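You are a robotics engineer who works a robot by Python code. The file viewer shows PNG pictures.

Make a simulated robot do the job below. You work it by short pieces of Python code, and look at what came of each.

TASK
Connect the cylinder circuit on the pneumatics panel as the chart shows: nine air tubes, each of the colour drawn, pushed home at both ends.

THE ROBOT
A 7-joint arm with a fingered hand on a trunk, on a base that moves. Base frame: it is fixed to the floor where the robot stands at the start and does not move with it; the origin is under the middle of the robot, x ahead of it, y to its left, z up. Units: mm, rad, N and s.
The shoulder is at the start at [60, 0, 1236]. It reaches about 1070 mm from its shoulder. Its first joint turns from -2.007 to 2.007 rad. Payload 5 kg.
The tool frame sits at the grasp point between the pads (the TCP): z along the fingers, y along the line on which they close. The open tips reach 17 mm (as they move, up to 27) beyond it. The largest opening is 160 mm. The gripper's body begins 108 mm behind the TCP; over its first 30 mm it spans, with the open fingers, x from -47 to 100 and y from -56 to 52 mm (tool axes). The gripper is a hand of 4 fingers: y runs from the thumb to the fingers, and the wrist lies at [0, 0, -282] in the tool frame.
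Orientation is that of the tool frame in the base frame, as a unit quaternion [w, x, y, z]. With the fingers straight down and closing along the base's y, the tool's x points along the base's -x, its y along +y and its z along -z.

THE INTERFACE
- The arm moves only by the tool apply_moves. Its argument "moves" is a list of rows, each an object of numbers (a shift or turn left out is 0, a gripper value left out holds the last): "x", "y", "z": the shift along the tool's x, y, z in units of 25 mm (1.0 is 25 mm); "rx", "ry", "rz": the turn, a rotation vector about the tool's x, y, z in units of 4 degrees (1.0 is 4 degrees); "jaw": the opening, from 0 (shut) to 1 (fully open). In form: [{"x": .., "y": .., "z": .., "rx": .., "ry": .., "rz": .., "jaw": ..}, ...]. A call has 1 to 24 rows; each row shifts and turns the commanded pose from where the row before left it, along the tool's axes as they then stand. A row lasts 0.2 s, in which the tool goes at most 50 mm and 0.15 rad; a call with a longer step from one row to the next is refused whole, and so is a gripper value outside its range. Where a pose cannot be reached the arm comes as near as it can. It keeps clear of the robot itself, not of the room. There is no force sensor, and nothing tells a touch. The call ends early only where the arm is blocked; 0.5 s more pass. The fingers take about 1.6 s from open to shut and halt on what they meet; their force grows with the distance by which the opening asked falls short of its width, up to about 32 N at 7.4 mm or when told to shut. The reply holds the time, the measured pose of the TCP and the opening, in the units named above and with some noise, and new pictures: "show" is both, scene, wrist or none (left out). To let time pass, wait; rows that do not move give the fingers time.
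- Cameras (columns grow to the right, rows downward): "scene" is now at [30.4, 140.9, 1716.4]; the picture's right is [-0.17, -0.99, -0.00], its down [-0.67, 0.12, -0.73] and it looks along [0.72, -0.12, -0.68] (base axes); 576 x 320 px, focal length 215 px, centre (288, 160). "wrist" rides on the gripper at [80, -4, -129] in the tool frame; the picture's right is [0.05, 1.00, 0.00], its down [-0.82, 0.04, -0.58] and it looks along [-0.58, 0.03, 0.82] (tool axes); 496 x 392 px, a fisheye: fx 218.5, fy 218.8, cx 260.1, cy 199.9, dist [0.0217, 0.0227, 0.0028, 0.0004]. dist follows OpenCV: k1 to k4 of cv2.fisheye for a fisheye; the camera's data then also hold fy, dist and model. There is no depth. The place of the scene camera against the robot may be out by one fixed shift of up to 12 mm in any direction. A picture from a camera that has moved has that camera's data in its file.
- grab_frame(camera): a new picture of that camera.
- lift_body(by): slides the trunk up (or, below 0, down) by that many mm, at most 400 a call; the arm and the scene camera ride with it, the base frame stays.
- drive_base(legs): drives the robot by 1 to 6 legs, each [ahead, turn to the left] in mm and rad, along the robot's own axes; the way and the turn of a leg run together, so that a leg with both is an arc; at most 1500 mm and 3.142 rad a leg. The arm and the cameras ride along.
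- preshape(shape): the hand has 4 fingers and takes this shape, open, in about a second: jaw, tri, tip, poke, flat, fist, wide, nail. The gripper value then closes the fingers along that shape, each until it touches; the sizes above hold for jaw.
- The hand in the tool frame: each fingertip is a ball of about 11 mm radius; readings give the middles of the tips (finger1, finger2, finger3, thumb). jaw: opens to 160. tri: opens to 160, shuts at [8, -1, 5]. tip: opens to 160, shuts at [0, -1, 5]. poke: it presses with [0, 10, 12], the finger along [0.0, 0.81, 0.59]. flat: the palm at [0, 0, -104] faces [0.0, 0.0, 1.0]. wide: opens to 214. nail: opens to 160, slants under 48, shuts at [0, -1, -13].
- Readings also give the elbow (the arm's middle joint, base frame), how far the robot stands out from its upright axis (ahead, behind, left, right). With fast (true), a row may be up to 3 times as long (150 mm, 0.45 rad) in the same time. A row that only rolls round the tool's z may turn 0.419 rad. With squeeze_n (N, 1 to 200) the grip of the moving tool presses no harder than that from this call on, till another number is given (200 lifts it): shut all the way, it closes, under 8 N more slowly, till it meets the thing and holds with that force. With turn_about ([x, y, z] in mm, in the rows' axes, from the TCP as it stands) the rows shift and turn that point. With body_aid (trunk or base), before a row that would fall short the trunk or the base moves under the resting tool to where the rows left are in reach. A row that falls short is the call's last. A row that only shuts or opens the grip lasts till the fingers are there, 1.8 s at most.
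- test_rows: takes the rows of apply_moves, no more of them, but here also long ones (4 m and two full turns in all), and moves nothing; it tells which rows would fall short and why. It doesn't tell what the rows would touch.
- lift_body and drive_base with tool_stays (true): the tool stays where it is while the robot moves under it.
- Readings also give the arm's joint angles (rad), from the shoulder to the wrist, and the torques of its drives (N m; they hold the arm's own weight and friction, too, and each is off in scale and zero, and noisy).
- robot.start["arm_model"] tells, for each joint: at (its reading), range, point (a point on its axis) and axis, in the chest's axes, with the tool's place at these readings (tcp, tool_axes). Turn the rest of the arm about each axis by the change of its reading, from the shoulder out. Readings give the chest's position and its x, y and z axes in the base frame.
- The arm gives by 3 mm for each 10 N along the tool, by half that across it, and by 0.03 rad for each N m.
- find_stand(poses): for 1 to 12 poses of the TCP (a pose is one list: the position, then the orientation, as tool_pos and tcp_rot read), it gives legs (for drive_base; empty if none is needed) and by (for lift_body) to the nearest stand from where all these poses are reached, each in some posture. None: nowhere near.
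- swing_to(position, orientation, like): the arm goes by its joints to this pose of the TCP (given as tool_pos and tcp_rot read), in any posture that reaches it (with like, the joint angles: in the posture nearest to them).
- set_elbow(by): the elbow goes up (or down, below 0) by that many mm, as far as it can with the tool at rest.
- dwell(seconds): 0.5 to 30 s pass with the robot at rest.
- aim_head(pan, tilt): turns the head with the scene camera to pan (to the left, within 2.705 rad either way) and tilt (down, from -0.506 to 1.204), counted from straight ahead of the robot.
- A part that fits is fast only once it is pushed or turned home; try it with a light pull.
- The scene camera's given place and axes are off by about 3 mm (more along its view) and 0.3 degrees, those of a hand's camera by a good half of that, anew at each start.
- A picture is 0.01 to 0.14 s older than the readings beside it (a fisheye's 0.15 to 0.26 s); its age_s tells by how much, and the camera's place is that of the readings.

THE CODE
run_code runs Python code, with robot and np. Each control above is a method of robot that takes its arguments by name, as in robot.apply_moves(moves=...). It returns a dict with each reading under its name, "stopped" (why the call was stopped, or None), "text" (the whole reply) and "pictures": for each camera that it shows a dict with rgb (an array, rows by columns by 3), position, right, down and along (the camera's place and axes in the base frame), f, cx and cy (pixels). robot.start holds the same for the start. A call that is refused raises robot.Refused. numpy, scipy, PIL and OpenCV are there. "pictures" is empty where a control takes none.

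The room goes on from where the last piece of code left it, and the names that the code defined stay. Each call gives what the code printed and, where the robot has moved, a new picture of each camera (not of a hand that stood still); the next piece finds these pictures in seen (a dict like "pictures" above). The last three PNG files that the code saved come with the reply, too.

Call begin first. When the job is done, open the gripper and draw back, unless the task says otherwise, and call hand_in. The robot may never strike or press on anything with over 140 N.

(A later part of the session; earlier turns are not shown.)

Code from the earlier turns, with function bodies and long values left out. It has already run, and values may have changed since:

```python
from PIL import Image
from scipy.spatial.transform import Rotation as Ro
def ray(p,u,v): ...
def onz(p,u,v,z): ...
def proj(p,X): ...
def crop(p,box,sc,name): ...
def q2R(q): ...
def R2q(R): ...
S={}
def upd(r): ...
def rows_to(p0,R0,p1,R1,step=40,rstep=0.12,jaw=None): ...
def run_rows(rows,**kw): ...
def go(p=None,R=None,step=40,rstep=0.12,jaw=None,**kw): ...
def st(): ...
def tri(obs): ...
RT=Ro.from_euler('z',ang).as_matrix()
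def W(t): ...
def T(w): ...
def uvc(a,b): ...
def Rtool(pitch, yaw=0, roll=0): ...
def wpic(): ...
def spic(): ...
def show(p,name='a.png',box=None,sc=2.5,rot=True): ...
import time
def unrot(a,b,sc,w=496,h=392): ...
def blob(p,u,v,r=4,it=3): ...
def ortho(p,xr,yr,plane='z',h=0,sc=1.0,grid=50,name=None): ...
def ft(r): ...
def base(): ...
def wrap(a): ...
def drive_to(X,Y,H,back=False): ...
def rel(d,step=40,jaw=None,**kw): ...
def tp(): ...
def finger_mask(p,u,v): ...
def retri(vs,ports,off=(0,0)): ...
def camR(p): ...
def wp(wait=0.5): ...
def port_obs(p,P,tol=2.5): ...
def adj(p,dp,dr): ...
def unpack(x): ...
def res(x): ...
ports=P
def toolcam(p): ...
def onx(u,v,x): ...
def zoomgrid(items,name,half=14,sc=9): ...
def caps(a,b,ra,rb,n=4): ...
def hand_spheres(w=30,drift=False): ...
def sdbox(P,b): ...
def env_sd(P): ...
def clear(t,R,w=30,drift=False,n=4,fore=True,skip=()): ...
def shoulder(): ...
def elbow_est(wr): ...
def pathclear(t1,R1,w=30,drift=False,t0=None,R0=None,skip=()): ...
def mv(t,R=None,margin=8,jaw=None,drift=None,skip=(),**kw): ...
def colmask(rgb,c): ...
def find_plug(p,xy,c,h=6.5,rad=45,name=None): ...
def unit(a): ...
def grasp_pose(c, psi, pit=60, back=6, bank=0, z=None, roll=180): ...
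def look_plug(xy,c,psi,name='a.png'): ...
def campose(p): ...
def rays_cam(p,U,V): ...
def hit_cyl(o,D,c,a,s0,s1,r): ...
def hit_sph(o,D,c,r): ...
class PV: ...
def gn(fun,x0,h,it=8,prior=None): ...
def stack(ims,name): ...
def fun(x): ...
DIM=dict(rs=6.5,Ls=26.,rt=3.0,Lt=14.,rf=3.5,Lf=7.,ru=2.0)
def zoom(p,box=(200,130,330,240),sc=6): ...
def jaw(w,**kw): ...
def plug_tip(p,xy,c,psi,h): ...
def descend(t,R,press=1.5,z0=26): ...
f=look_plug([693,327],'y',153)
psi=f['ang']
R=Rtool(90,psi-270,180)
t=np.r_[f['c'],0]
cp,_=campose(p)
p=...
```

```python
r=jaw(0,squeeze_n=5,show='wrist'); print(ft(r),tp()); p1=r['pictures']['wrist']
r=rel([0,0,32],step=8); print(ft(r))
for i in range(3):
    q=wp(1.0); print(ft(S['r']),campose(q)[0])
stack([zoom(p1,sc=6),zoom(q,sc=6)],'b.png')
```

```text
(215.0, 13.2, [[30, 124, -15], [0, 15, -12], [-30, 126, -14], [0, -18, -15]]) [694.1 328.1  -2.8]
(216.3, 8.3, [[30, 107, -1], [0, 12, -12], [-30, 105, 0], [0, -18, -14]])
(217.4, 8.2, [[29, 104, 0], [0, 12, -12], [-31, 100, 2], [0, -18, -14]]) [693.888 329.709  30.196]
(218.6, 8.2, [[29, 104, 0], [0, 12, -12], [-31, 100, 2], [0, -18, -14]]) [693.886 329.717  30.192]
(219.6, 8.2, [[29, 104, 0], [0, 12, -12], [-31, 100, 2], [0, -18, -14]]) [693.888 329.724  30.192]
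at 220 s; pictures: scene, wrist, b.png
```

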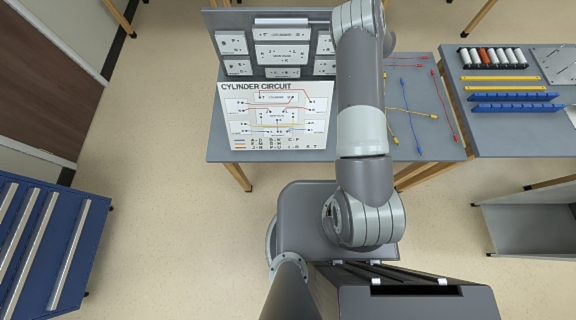

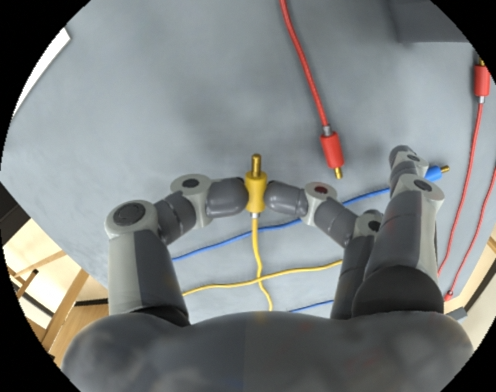

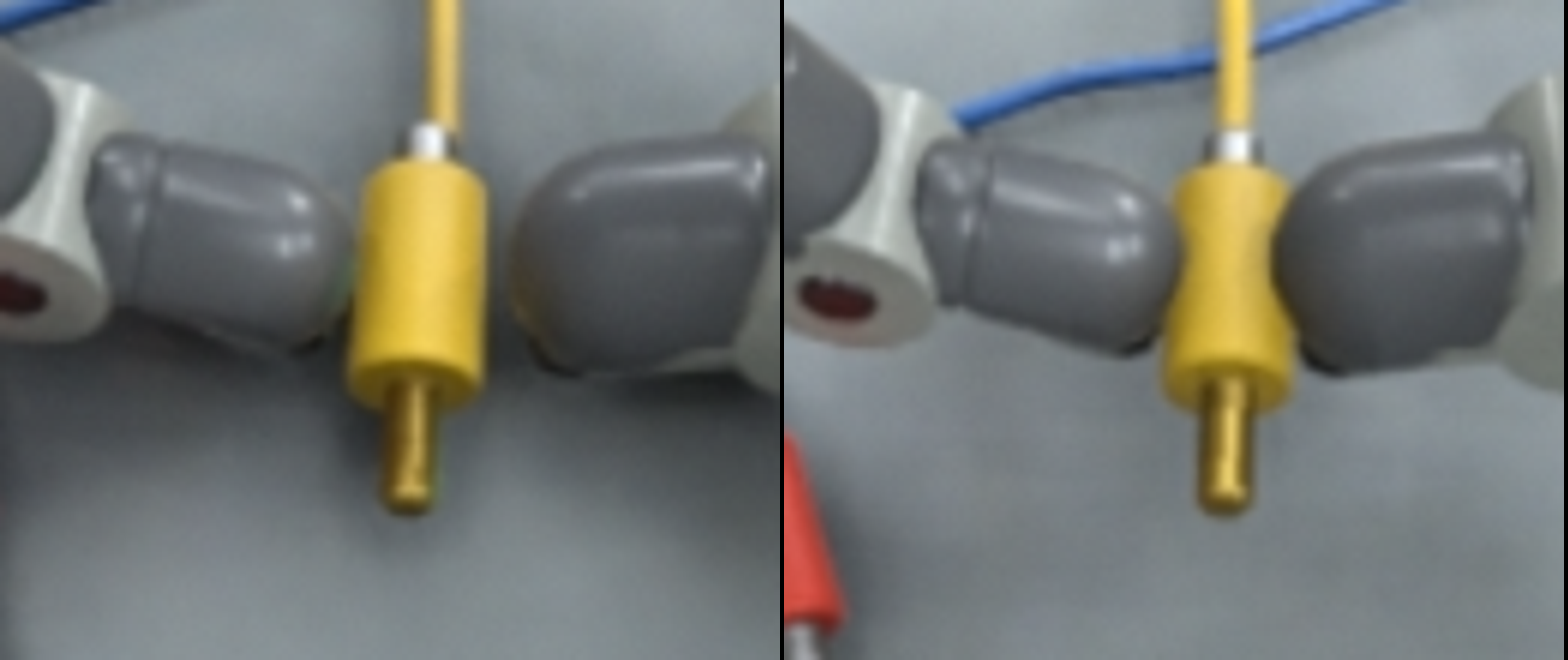

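```python
zs=[]
for w,sq in [(0,12),(0,200),(5,200)]:
    r=jaw(w,squeeze_n=sq); print(w,sq,ft(r))
    for i in range(2):
        q=wp(1.0); print('   ',ft(S['r']))
    zs.append(zoom(q,sc=4))
stack(zs,'b.png')
```

```text
0 12 (220.2, 7.5, [[30, 102, 1], [0, 12, -12], [-30, 98, 3], [0, -18, -14]])
    (221.2, 6.6, [[30, 95, 4], [0, 12, -12], [-30, 94, 4], [0, -18, -14]])
    (222.2, 6.6, [[30, 95, 4], [0, 12, -12], [-30, 94, 4], [0, -18, -14]])
0 200 (222.8, 5.7, [[30, 96, 4], [-1, 12, -12], [-30, 96, 4], [0, -16, -13]])
    (223.9, 5.5, [[31, 95, 5], [-1, 12, -12], [-30, 95, 5], [0, -16, -13]])
    (224.9, 5.5, [[31, 95, 5], [-1, 12, -12], [-30, 95, 5], [0, -16, -13]])
5 200 (225.6, 6.4, [[31, 95, 5], [0, 14, -11], [-30, 95, 5], [1, -17, -12]])
    (226.6, 6.5, [[30, 105, -1], [0, 13, -11], [-31, 108, -3], [0, -17, -15]])
    (227.6, 6.5, [[30, 94, 6], [0, 14, -11], [-30, 100, 2], [0, -17, -15]])
at 228 s; pictures: scene, wrist, b.png
```

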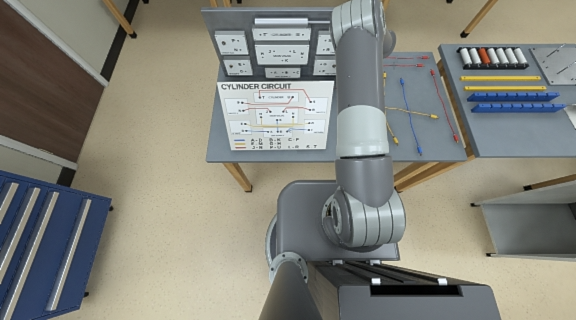

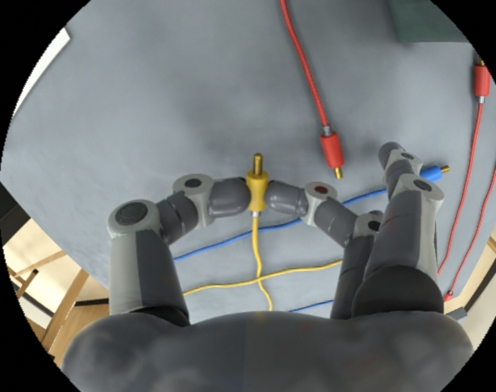

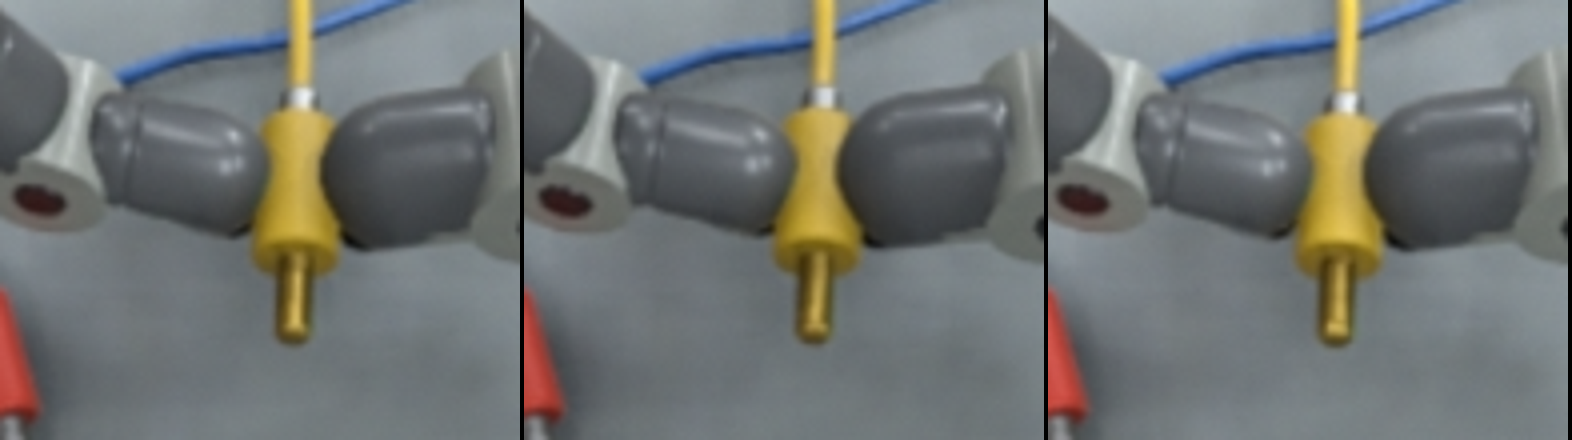

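```python
zs=[]
for w,sq in [(0,3),(0,1.5),(4,1.5),(8,1.5),(0,1)]:
    r=jaw(w,squeeze_n=sq); print(w,sq,ft(r))
    for i in range(3):
        q=wp(1.0); print('   ',ft(S['r']))
    zs.append(zoom(q,box=(225,140,295,230),sc=4))
stack(zs,'b.png')
```

```text
0 3 (228.3, 5.8, [[30, 101, 2], [0, 14, -11], [-30, 100, 2], [0, -17, -15]])
    (229.3, 5.9, [[30, 109, -3], [0, 14, -11], [-30, 109, -3], [0, -17, -15]])
    (230.3, 5.9, [[30, 109, -3], [0, 14, -11], [-30, 109, -3], [0, -17, -15]])
    (231.3, 5.9, [[30, 109, -3], [0, 14, -11], [-30, 109, -3], [0, -17, -15]])
0 1.5 (232.0, 7.2, [[30, 114, -6], [0, 14, -11], [-30, 113, -5], [0, -17, -15]])
    (233.0, 7.2, [[30, 118, -9], [0, 14, -11], [-30, 120, -10], [0, -18, -14]])
    (234.0, 7.2, [[30, 118, -9], [0, 14, -11], [-30, 120, -10], [0, -18, -14]])
    (235.0, 7.2, [[30, 118, -9], [0, 14, -11], [-30, 120, -10], [0, -18, -14]])
4 1.5 (235.4, 7.2, [[30, 118, -9], [0, 14, -11], [-30, 120, -10], [0, -18, -14]])
    (236.4, 7.2, [[30, 118, -9], [0, 14, -11], [-30, 120, -10], [0, -18, -14]])
    (237.4, 7.2, [[30, 118, -9], [0, 14, -11], [-30, 120, -10], [0, -18, -14]])
    (238.4, 7.2, [[30, 118, -9], [0, 14, -11], [-30, 120, -10], [0, -18, -14]])
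8 1.5 (239.1, 8.2, [[30, 118, -9], [0, 15, -10], [-30, 120, -10], [0, -18, -14]])
    (240.2, 8.8, [[30, 125, -15], [0, 15, -12], [-30, 123, -16], [0, -18, -14]])
    (241.2, 8.8, [[30, 125, -15], [0, 15, -12], [-30, 123, -16], [0, -18, -14]])
    (242.2, 8.8, [[30, 125, -15], [0, 15, -12], [-30, 123, -16], [0, -18, -14]])
0 1 (243.1, 0.1, [[30, 124, -15], [0, 9, -11], [-30, 123, -14], [0, -12, -14]])
    (244.1, 0.1, [[30, 119, -8], [0, 9, -11], [-30, 120, -11], [0, -12, -14]])
    (245.1, 0.1, [[30, 115, -8], [0, 9, -11], [-30, 120, -11], [0, -12, -14]])
    (246.1, 0.1, [[30, 115, -8], [0, 9, -11], [-30, 120, -11], [0, -12, -14]])
at 246 s; pictures: scene, wrist, b.png
```

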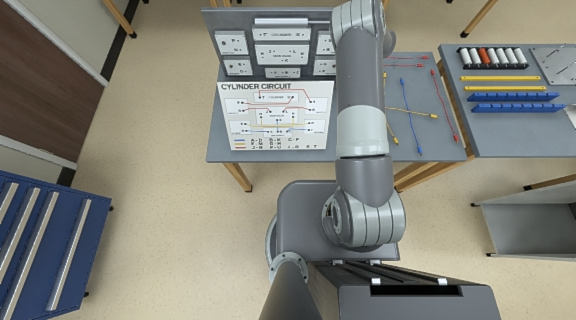

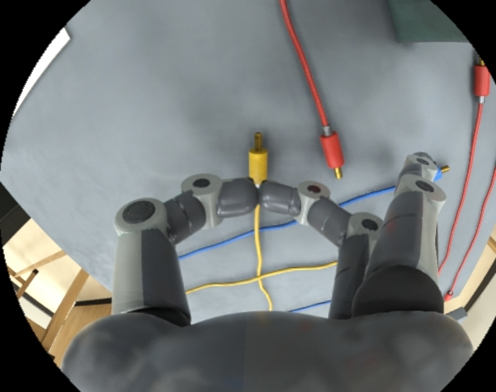

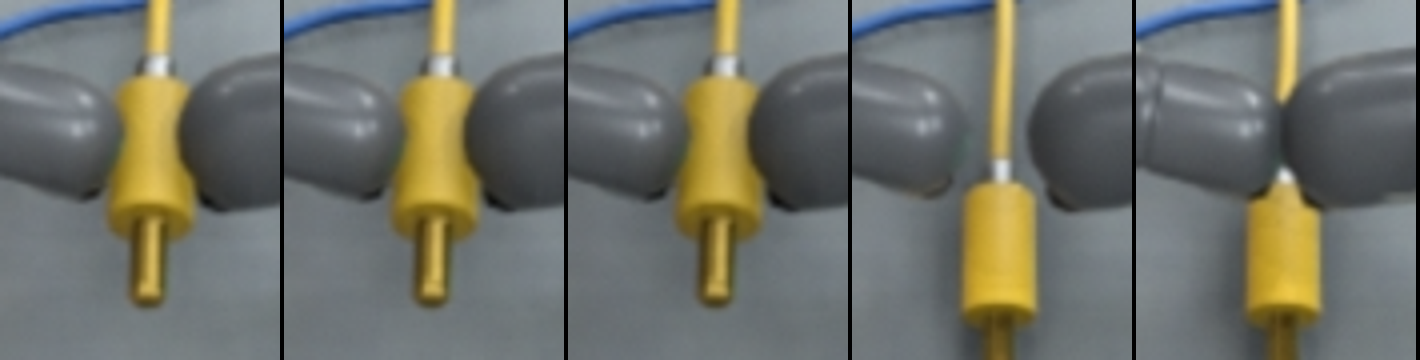

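```python
for n,uv,x in [('thDIP',(189,184),13),('thPIP',(128,213),14),('f2DIP',(321,189),11),('f2PIP',(373,226),12),('f1DIP',(409,157),41),('f1PIP',(424,185),42)]:
    print(n,np.round(onx(*uv,x)))
def outer(y):
    # y of the outer tip -> tip, DIP, PIP in the y-z plane
    ys=[95,102,109,119,124.5]; z=np.interp(y,ys,[5,1,-3,-9.5,-15]); s=(124.5-y)/29.5
    return (y,z),(107-21*s,-37+16*s),(80-12*s,-68+11*s)
def hand_spheres(w=30,drift=False):
    shape=S.get('shape_model') or S['r']['shape']
    L=[];N=[]
    def add(n,l): L.extend(l); N.extend([n]*len(l))
    h=w/2
    if shape=='nail' and w<50:
        add('f2tip',[(0,10+h,-12,11.5)]); add('thtip',[(0,-13.5-h,-14,13)])
        add('f2',caps((0,36+h,-14),(0,56+0.42*h,-53),12.5,14)+caps((0,56+0.42*h,-53),(0,28,-108),14,17))
        add('th',caps((0,-42-h,-16),(0,-66-0.45*h,-51),14,15)+caps((0,-66-0.45*h,-51),(0,-35,-102),15,17))
    else:
        add('f2tip',[(0,10+h,6,12)]); add('thtip',[(0,-13-h,4,13.5)])
        add('f2',caps((0,27+h,-13),(0,50+0.42*h,-53),12.5,14)+caps((0,50+0.42*h,-53),(0,28,-108),14,17))
        add('th',caps((0,-23-h,-16),(0,-58-0.45*h,-51),13,15)+caps((0,-58-0.45*h,-51),(0,-35,-102),15,17))
    ys={False:[124.5],True:[95],'both':[124.5,109,95]}.get(drift,[drift])
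    for x,n in((30,'f1'),(-30,'f3')):
        for y in ys:
            a,b,c=outer(y)
            add(n,caps((x,*a),(x,*b),11.5,12.5,3)+caps((x,*b),(x,*c),12.5,14,4)[1:]+caps((x,*c),(x,28,-108),14,17)[1:])
    add('palm',[(x,y,z,25) for x in(-25,0,25) for y in(-32,0,32) for z in(-128,-150)])
    add('cam',[(x,y,z,16) for x in(60,85) for y in(-14,6) for z in(-124,-140)])
    add('wrist',caps((0,0,-175),(0,0,-282),45,47,5))
    return np.array(L),np.array(N)
def Rins(p,bank,yaw):
    # hand for a plug pointing +Y; bank>0 leans the hand to the right (outer fingers up); yaw>0 takes the outer fingers away from the panel
    R=Ro.from_euler('y',bank,degrees=True).as_matrix()@RT.T@Rtool(p,0,180)
    ax=Ro.from_euler('y',bank,degrees=True).apply([0,0,1])
    return RT@Ro.from_rotvec(ax*np.radians(yaw)).as_matrix()@R
PIN=np.array([0,-2,-8.])
def mind(k,p,bank,yaw,depth,drift,back=6):
    R=Rins(p,bank,yaw); Rt=RT.T@R; a=Rt@[-np.sin(np.radians(p)),0,np.cos(np.radians(p))]
    pinch=ports[k]+[0,depth,0]-a*(14+13+back); t=pinch-Rt@PIN
    L,N=hand_spheres(6,drift); Pp=L[:,:3]@Rt.T+t; E=env_sd(Pp); ks=list(E); D=np.array([E[q] for q in ks])-L[:,3]
    i,j=np.unravel_index(D.argmin(),D.shape); return D[i,j],N[j],ks[i]
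for k in 'FCBADGEKMHLJRNSUTP':
    out=[]
    for dr,dep,yaw in((102,14,0),(109,7,0),(109,7,4),(119,7,3)):
        b=max((round(float(mind(k,68,bk,yaw,dep,dr)[0]),1),bk) for bk in range(-30,91,3)); out.append(b)
    print(k,out)
```

```text
thDIP [ 13. -43. -21.]
thPIP [ 14. -68. -52.]
f2DIP [ 11.  37. -17.]
f2PIP [ 12.  58. -52.]
f1DIP [ 41.  89. -22.]
f1PIP [ 42.  72. -58.]
F [(-5.4, 54), (-6.4, 54), (-0.4, 57), (-0.3, 57)]
C [(-13.0, 15), (-7.3, 15), (-3.0, 15), (-2.4, 12)]
B [(-5.3, -15), (3.5, -12), (6.6, -3), (8.8, -9)]
A [(-11.2, 33), (-6.3, 36), (0.2, 39), (0.7, 39)]
D [(-3.1, 48), (1.5, -15), (3.0, -15), (6.7, -15)]
G [(-10.5, -30), (-6.5, 54), (-0.5, 57), (0.6, 57)]
E [(-5.8, -3), (2.4, -24), (6.1, -18), (9.1, -6)]
K [(-2.3, 60), (-2.2, 51), (0.2, -30), (0.9, -30)]
M [(-10.2, 39), (-5.6, 36), (-1.7, 39), (-1.6, 30)]
H [(-11.2, 57), (-6.4, 57), (-0.0, 60), (0.5, 60)]
L [(-12.3, 15), (-7.0, 15), (-2.8, 18), (-2.7, 15)]
J [(1.1, -27), (2.7, -30), (3.7, -30), (0.9, 27)]
R [(-6.2, 54), (-6.6, 12), (-3.4, 12), (-1.9, 9)]
N [(5.3, 72), (13.8, 69), (14.1, 75), (14.4, 72)]
S [(-5.8, 66), (2.8, 66), (6.3, 72), (12.1, 63)]
U [(8.2, 72), (15.2, 72), (14.1, 66), (14.4, 72)]
T [(8.2, 72), (15.2, 72), (14.1, 66), (14.4, 72)]
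P [(5.3, 84), (13.8, 81), (14.1, 27), (14.4, 30)]
at 246 s; pictures: none, as the robot has not moved
```

```python
BALL=np.array([0,-1.5,-13.])
def nail_pose(c,psi,pit=70,back=7,bank=None):
    a=unit(psi)
    if bank is None: bank=np.degrees((30*np.cos(np.radians(pit))-1)/124)
    R=Ro.from_rotvec(RT@a*np.radians(bank)).as_matrix()@Rtool(pit,psi-90,180); Rt=RT.T@R
    t=np.array([c[0],c[1],0.])-a*back-Rt@BALL
    t[2]=-min((Rt@[0,17,-12.])[2]-11.7,(Rt@[0,-20,-14.])[2]-13.3)
    return t,R
def pick_down(t,R,press=1.5):
    mv(t+[0,0,40],R,skip=('table','cbase')); mv(t+[0,0,14],R,skip=('table','cbase'),step=15)
    p=wp(); cp,_=campose(p); cp=0.65*cp+0.35*T(S['p']); rel(t-cp-[0,0,press],step=4)
    p=wp(); print('down',np.round(campose(p)[0]-t,1),np.round(T(S['p'])-t,1),S['r']['joint torques']); return p
def pick_up(sq=5,h=32):
    r=jaw(0,squeeze_n=sq); print(ft(r)); r=rel([0,0,h],step=8); q=wp(1.0); print(ft(S['r'])); return q
jaw(24); mv([720,330,150],Rtool(85,-100,180),skip=('table',))
t,R=nail_pose([943,424.2],90.6); print(t)
mv([850,380,160],Rtool(72,-20,180))
mv(t+[0,5,90],R); st()
f=look_plug([943,424.2],'b',90)
t,R=nail_pose(f['c']-[0,0.7],f['ang'])
p=pick_down(t,R); stack([zoom(p,sc=6)],'b.png')
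```

```text
[940.62  421.621   1.673]
time 252.6 | tool_pos [1542.5, 272.7, 891.5] | tcp_rot [-0.076, 0.777, -0.605, -0.157] | width 23.0 | joint angles [0.641, 1.349, 0.058, 0.646, -0.033, 1.082, -2.63] | elbow [1454.9, -163.9, 1279.9] | robot x, y, heading [1322.7, -581.2, 1.812] | stands out [811.0, 302.0, 345.0, 516.0] | trunk travel left (down, up) [-844.0, 146.0] | 
plug [943.9 424.4] 90.4 30.0 14.8
down [ 0.4  1.3 -0. ] [ 0.8 -1.   0.4] [-4.02, -35.75, 0.58, -12.18, 0.86, -0.36, -0.1]
at 257 s; pictures: scene, wrist, a.png, b.png
```

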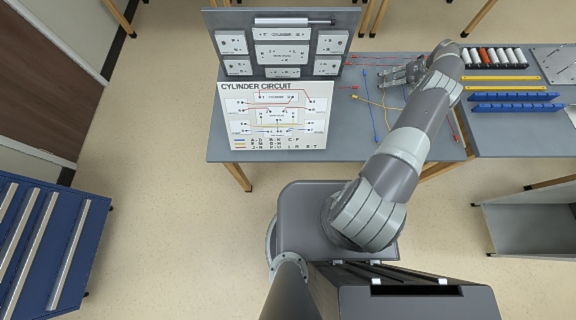

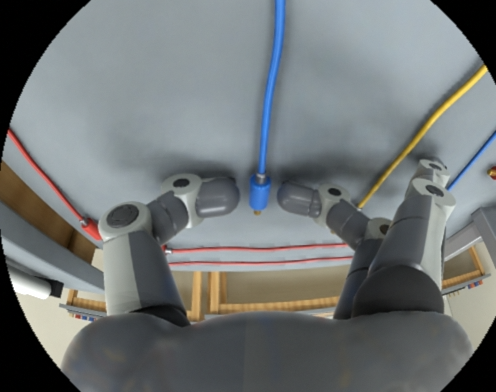

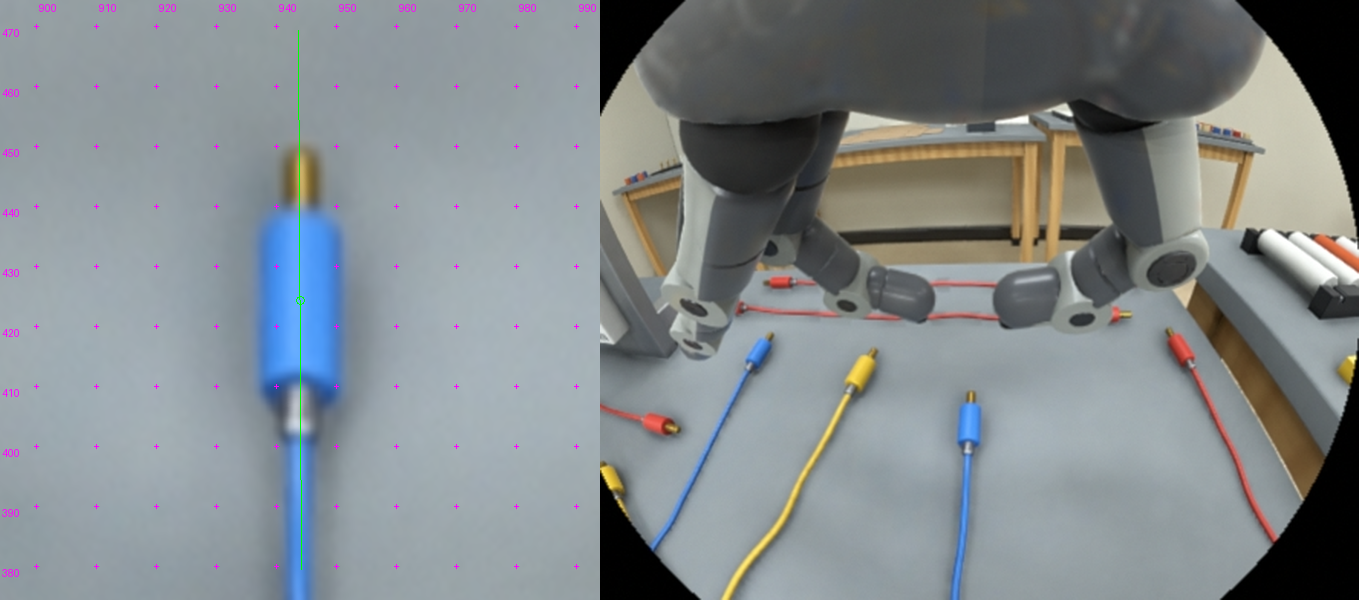

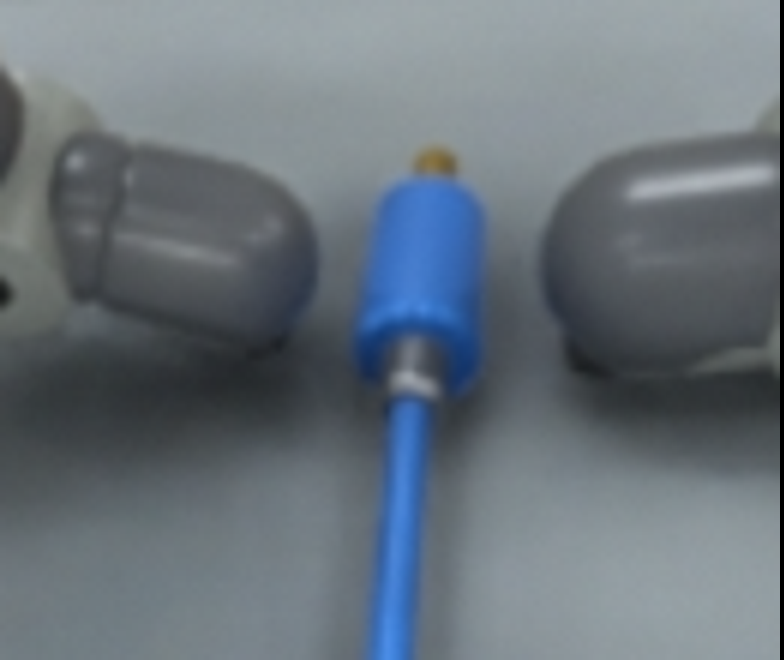

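```python
print(ft(S['r']))
q=pick_up(); stack([zoom(p,sc=6),zoom(q,sc=6)],'b.png')
```

```text
(256.8, 23.3, [[30, 123, -13], [-1, 22, -12], [-30, 124, -14], [-1, -24, -14]])
(258.3, 7.7, [[31, 117, -8], [0, 12, -12], [-30, 113, -5], [0, -18, -13]])
(260.7, 6.2, [[30, 110, -4], [0, 12, -11], [-30, 111, -3], [0, -18, -13]])
at 261 s; pictures: scene, wrist, b.png
```

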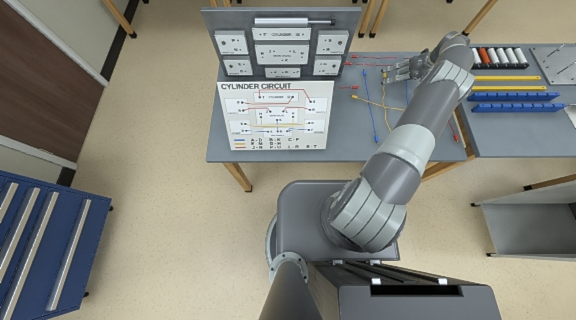

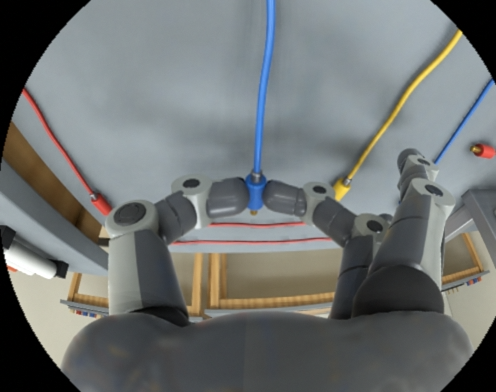

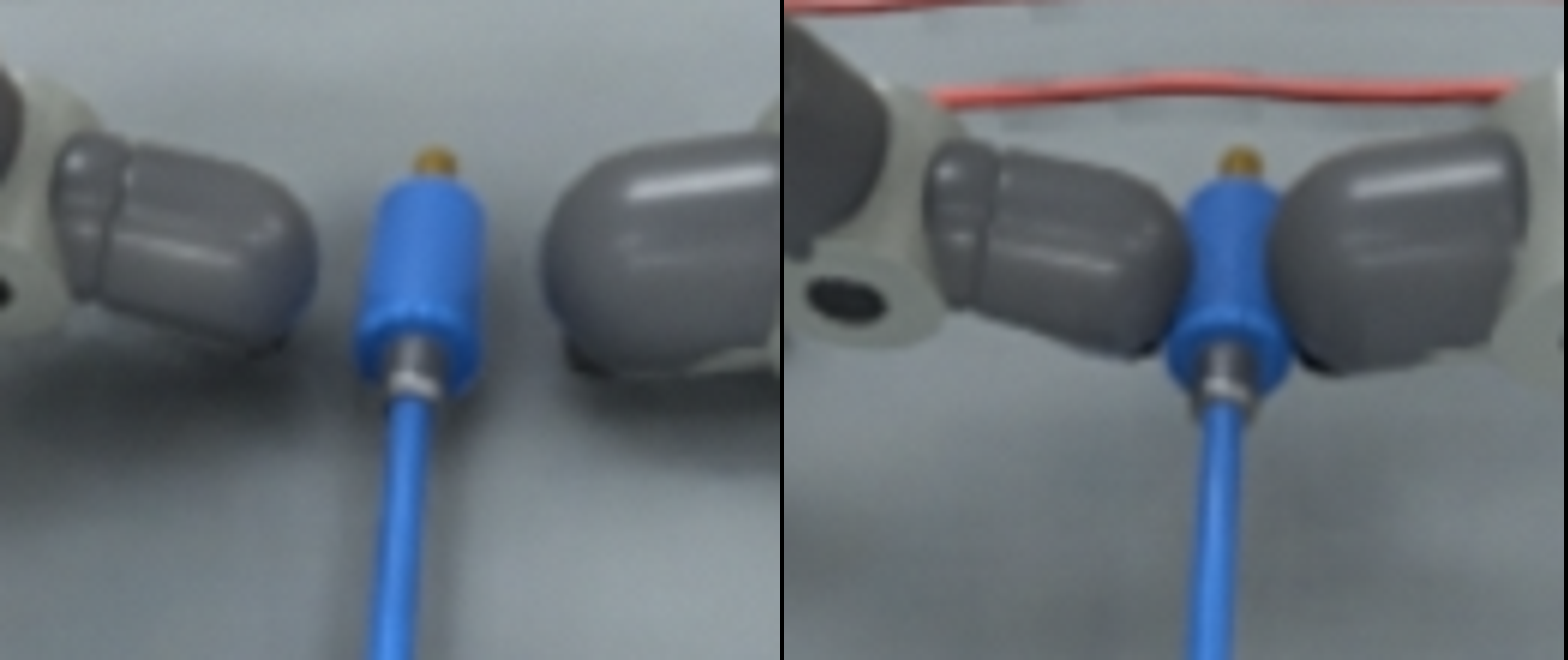

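```python
S['drift']='both'
robot.aim_head(pan=-0.5,tilt=0.85)
mv([935,390,130],Rtool(70,0,180),step=20); a1=wp(); s1=spic()
mv([915,330,270],Rtool(70,0,180),step=20); a2=wp(); s2=spic(); print(ft(S['r']))
stack([np.array(Image.fromarray(a.__getitem__('rgb')).rotate(180)) for a in(a1,a2)]+[zoom(a2,sc=3)],'a.png')
stack([np.array(Image.fromarray(s_['rgb']).crop((180,40,420,260)).resize((720,660),Image.LANCZOS)) for s_ in(s1,s2)],'b.png')
```

```text
(267.7, 4.8, [[30, 111, -5], [0, 11, -11], [-30, 111, -6], [1, -17, -14]])
at 268 s; pictures: scene, wrist, a.png, b.png
```

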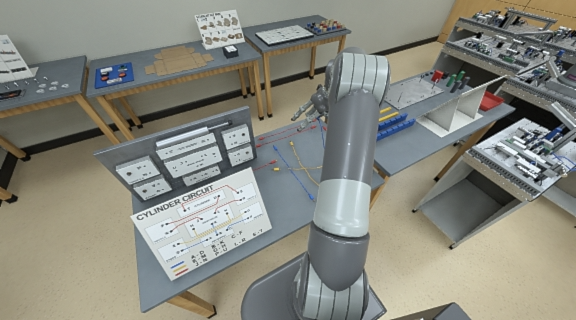

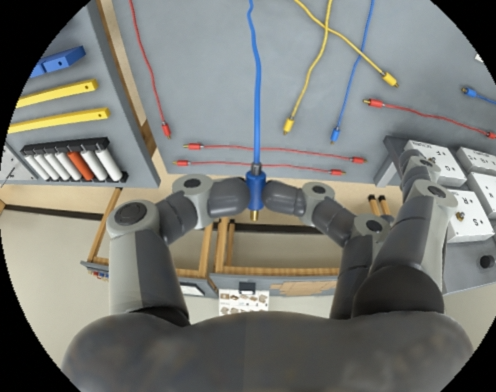

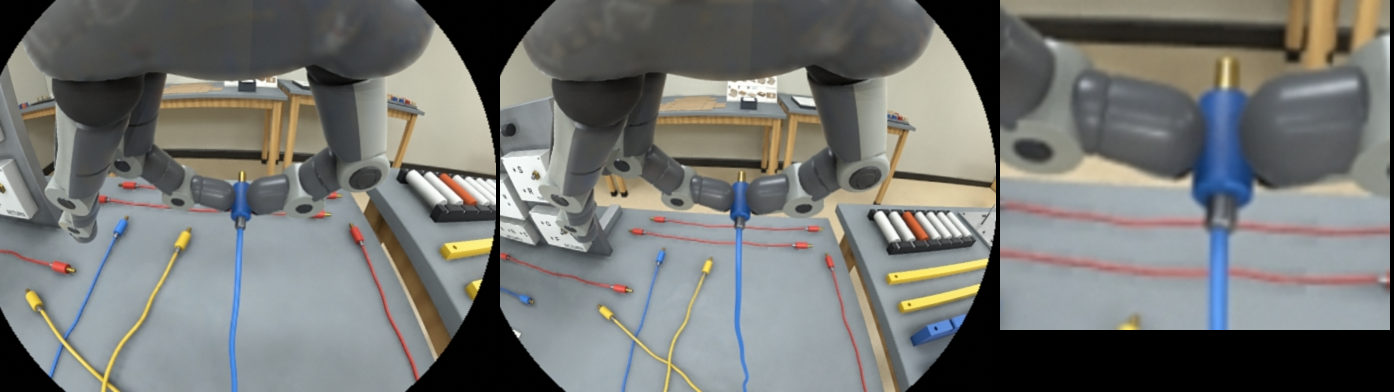

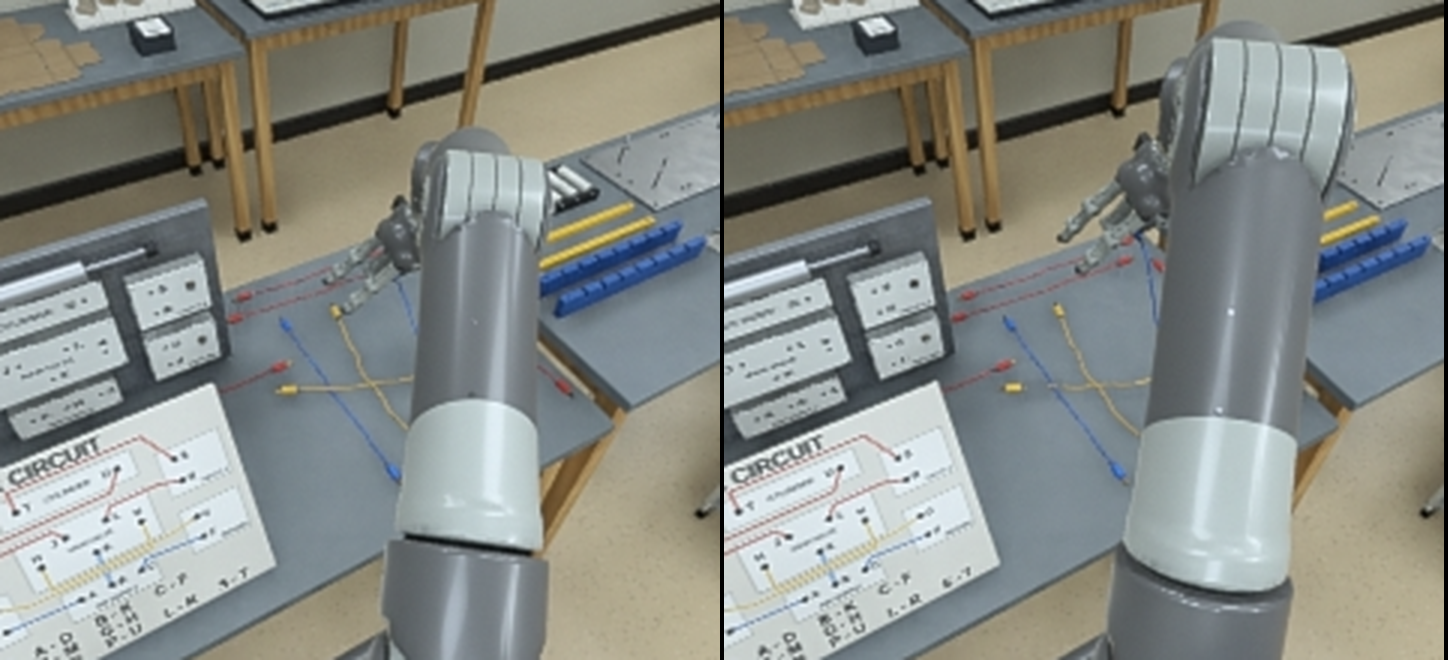

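```python
def axis_py(p,y): p=np.radians(p); y=np.radians(y); return np.array([-np.sin(p)*np.cos(y),np.sin(y),np.cos(p)*np.cos(y)])
def inhand(pic,x0,tips=None,it=8,name=None,zprior=(-7.5,1.0)):
    # x: sleeve centre (tool frame), pitch, yaw
    tc=toolcam(pic); tips=S['r']['fingertips'] if tips is None else tips
    balls=[(np.array([0,tips[1][1],tips[1][2]]),11.),(np.array([0,tips[3][1],tips[3][2]]),13.)]
    x=np.array(x0,float)
    for rep in range(2):
        v=PV(tc,x[:3],axis_py(x[3],x[4]),pad=5,ss=3,balls=balls)
        def prior(x):
            a=axis_py(x[3],x[4]); n=np.array([a[2],0,-a[0]]); n/=np.linalg.norm(n)
            return [((x[:3]-BALL)@n-(zprior[0]+13))/zprior[1]*3]
        x,e=gn(lambda x:v.resid(x[:3],axis_py(x[3],x[4]),DIM),x,[.3,.3,.3,1.5,1.],it=it//2,prior=prior)
    a=axis_py(x[3],x[4]); n=np.array([a[2],0,-a[0]])
    print('inhand',np.round(x,1),'rms',round(e,2),'back',round((x[:3]-BALL)@a,1),'h',round((x[:3]-BALL)@n,1))
    im=v.vis(x[:3],a,DIM,8)
    if name: stack([im],name)
    return x,im
t_=time.time()
x1,i1=inhand(q,[-4.5,-2.5,-5.5,70,0],tips=[0,[0,12,-11.5],0,[0,-18,-13.5]]); x2,i2=inhand(a2,[-4,-2.5,-7,88,0]); stack([i1,i2],'a.png'); print(time.time()-t_)
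```

```text
inhand [-6.7 -3.3 -0.9 62.8 -1.7] rms 1.17 back 11.5 h 7.7
inhand [-1.8 -3.2 -3.9 72.2 -0.3] rms 1.38 back 4.5 h 8.1
4.575951099395752
at 268 s; pictures: a.png
```

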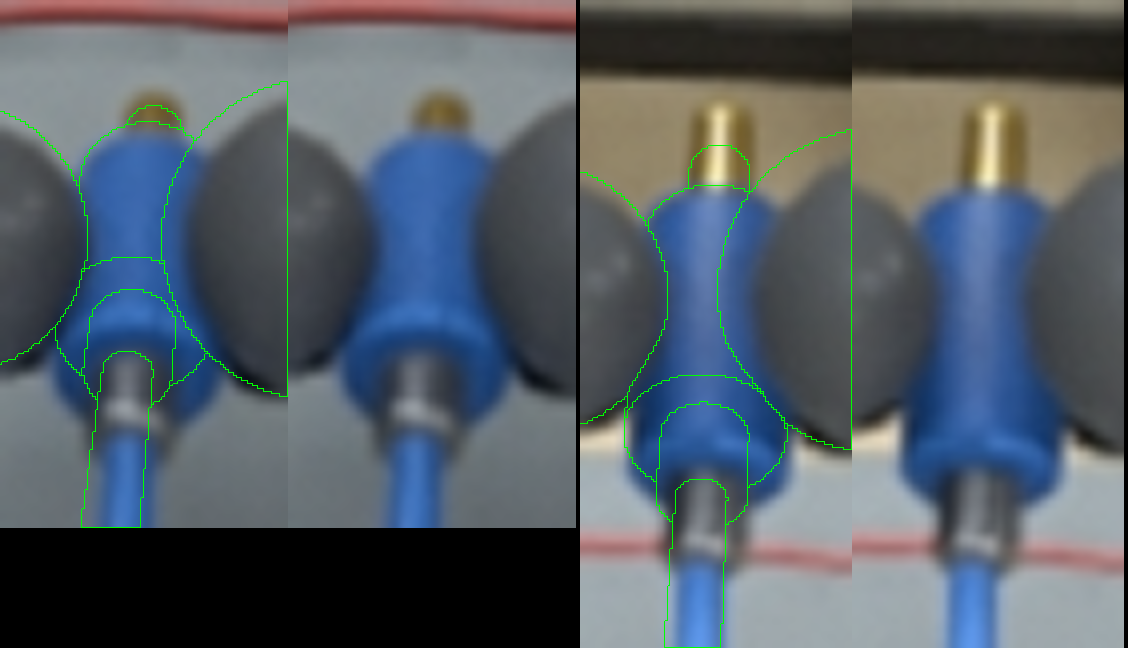

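```python
mv([880,270,460],Rtool(78,0,180),step=20); print(ft(S['r']))
robot.aim_head(pan=-0.15,tilt=0.75)
mv([660,335,460],Rtool(78,0,180),step=15); a1=wp(2.0); s1=spic(); print(ft(S['r'])); st()
stack([np.array(Image.fromarray(a1['rgb']).rotate(180)),zoom(a1,sc=4)],'a.png')
crop(s1,(200,20,440,260),4,'b.png')
```

```text
(273.5, 4.8, [[30, 111, -5], [0, 11, -11], [-30, 109, -4], [1, -17, -14]])
(280.9, 4.8, [[30, 111, -5], [0, 11, -11], [-30, 109, -4], [1, -17, -14]])
time 280.9 | tool_pos [1293.2, 115.7, 1260.7] | tcp_rot [-0.062, 0.786, -0.609, -0.084] | width 4.8 | joint angles [0.264, 0.403, 0.019, 1.367, -0.339, 1.382, -2.231] | elbow [1307.0, -336.6, 1576.3] | robot x, y, heading [1322.7, -581.2, 1.812] | stands out [724.0, 302.0, 345.0, 345.0] | trunk travel left (down, up) [-844.0, 146.0] |
at 281 s; pictures: scene, wrist, a.png, b.png
```

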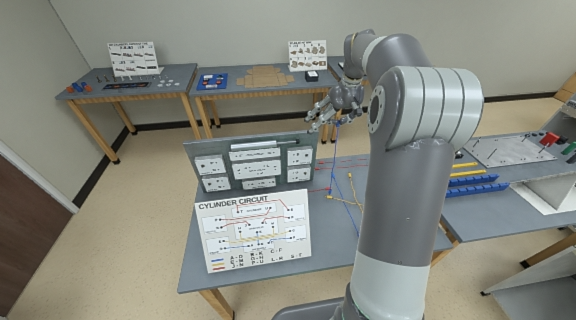

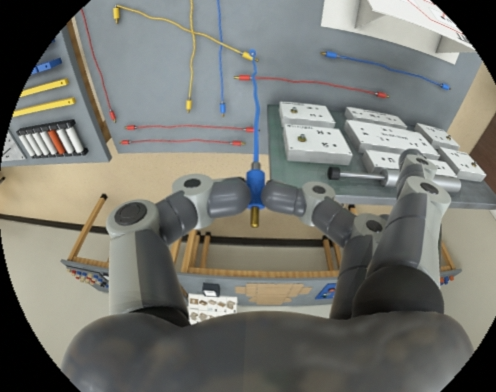

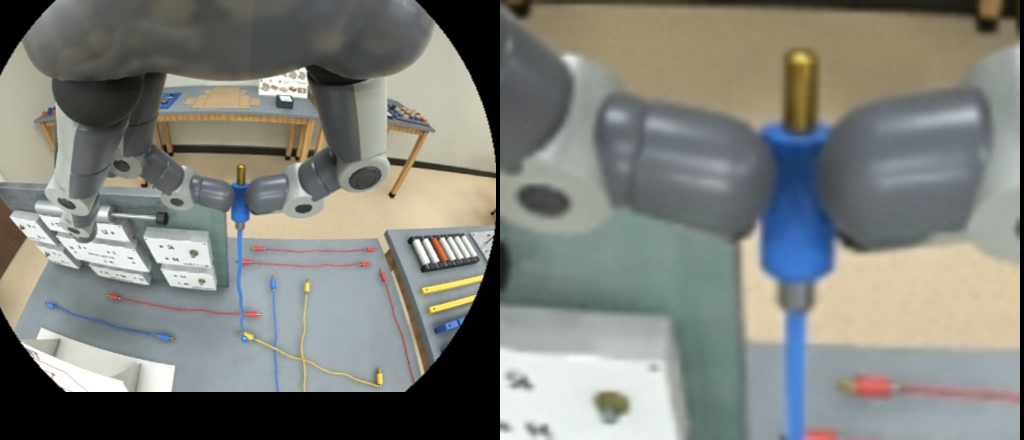

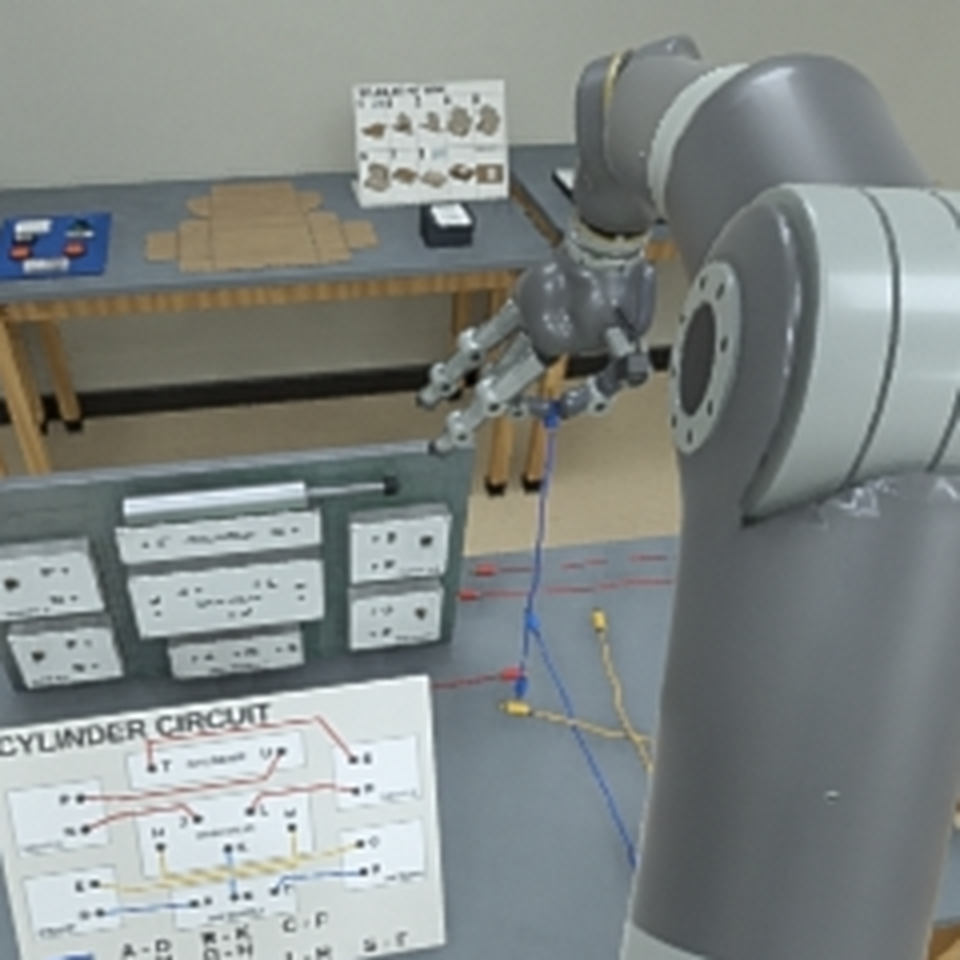

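```python
Rr=Rtool(78,0,180)
mv([618,295,450],Rr,step=8); robot.dwell(seconds=2)
mv([612,295,415],Rr,step=8)
mv([560,305,350],Rr,step=10); a1=wp()
mv([400,348,200],Rr,step=15)
t,R=nail_pose([245,378],90,pit=78,bank=6)
mv([255,368,70],R,step=15); a2=wp(); print(ft(S['r']))
stack([np.array(Image.fromarray(a_['rgb']).rotate(180).resize((744,588))) for a_ in(a1,a2)],'a.png')
```

```text
(298.9, 4.8, [[30, 111, -5], [0, 11, -11], [-30, 109, -4], [1, -17, -14]])
at 299 s; pictures: scene, wrist, a.png
```

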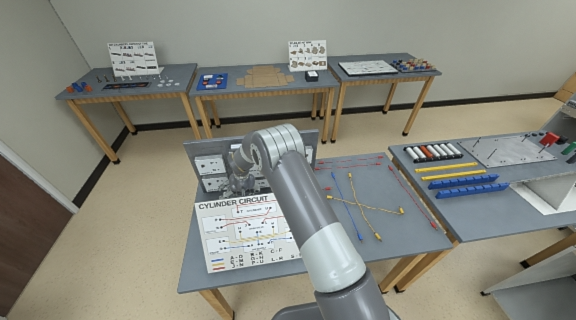

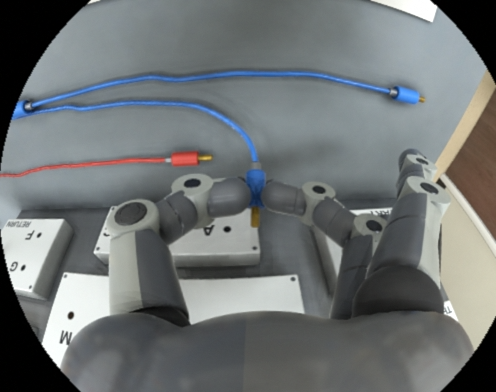

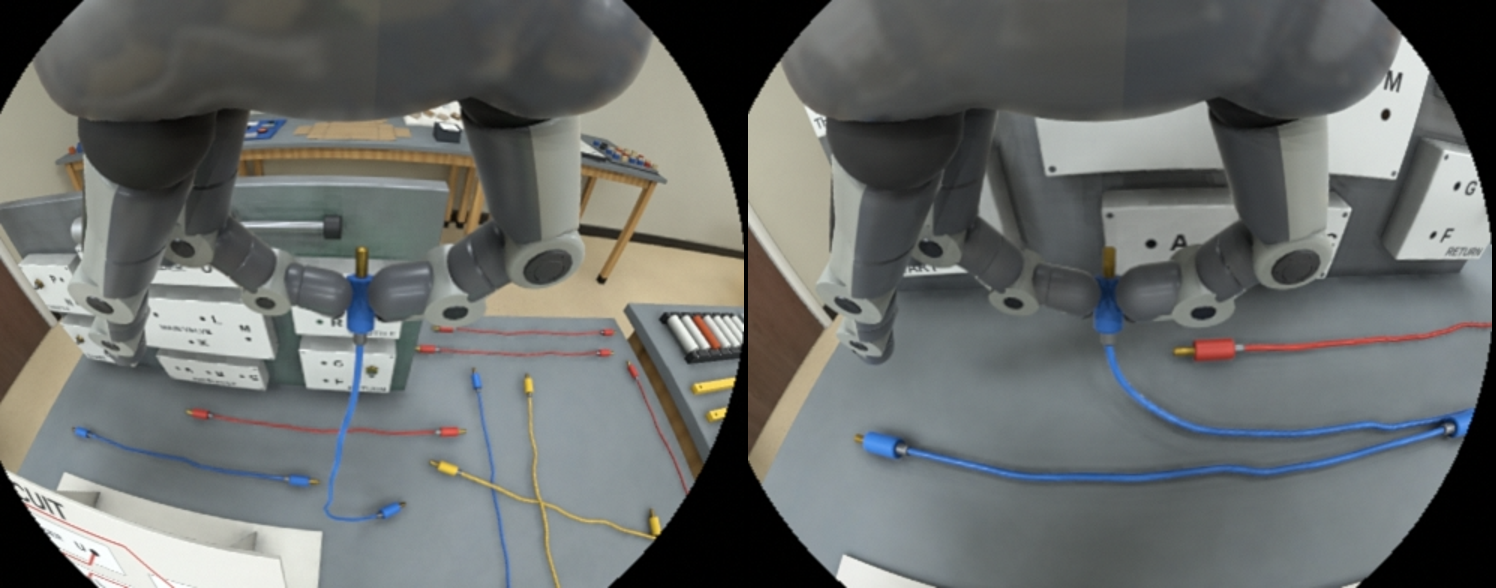

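```python
t,R=nail_pose([245,375],90,pit=74,bank=5)
mv(t+[0,0,35],R,step=10,skip=('table',)); jaw(0,squeeze_n=2); robot.dwell(seconds=1)
mv(t+[0,0,12],R,step=5,skip=('table',)); a1=wp(); print(ft(S['r']))
mv(t+[0,0,2],R,step=3,skip=('table',)); a2=wp(); print(ft(S['r']))
jaw(24); a3=wp(); S['drift']=False
rel([0,5,60],step=15)
f=look_plug([245,375],'b',100)
stack([zoom(a_,sc=4) for a_ in(a1,a2,a3)],'b.png')
```

```text
(303.6, 5.7, [[30, 115, -8], [0, 12, -11], [-30, 115, -8], [0, -17, -14]])
(305.2, 6.8, [[30, 115, -8], [0, 13, -12], [-30, 115, -8], [0, -17, -14]])
plug [236.1 379.2] 113.4 31.5 15.7
at 309 s; pictures: scene, wrist, a.png, b.png
```

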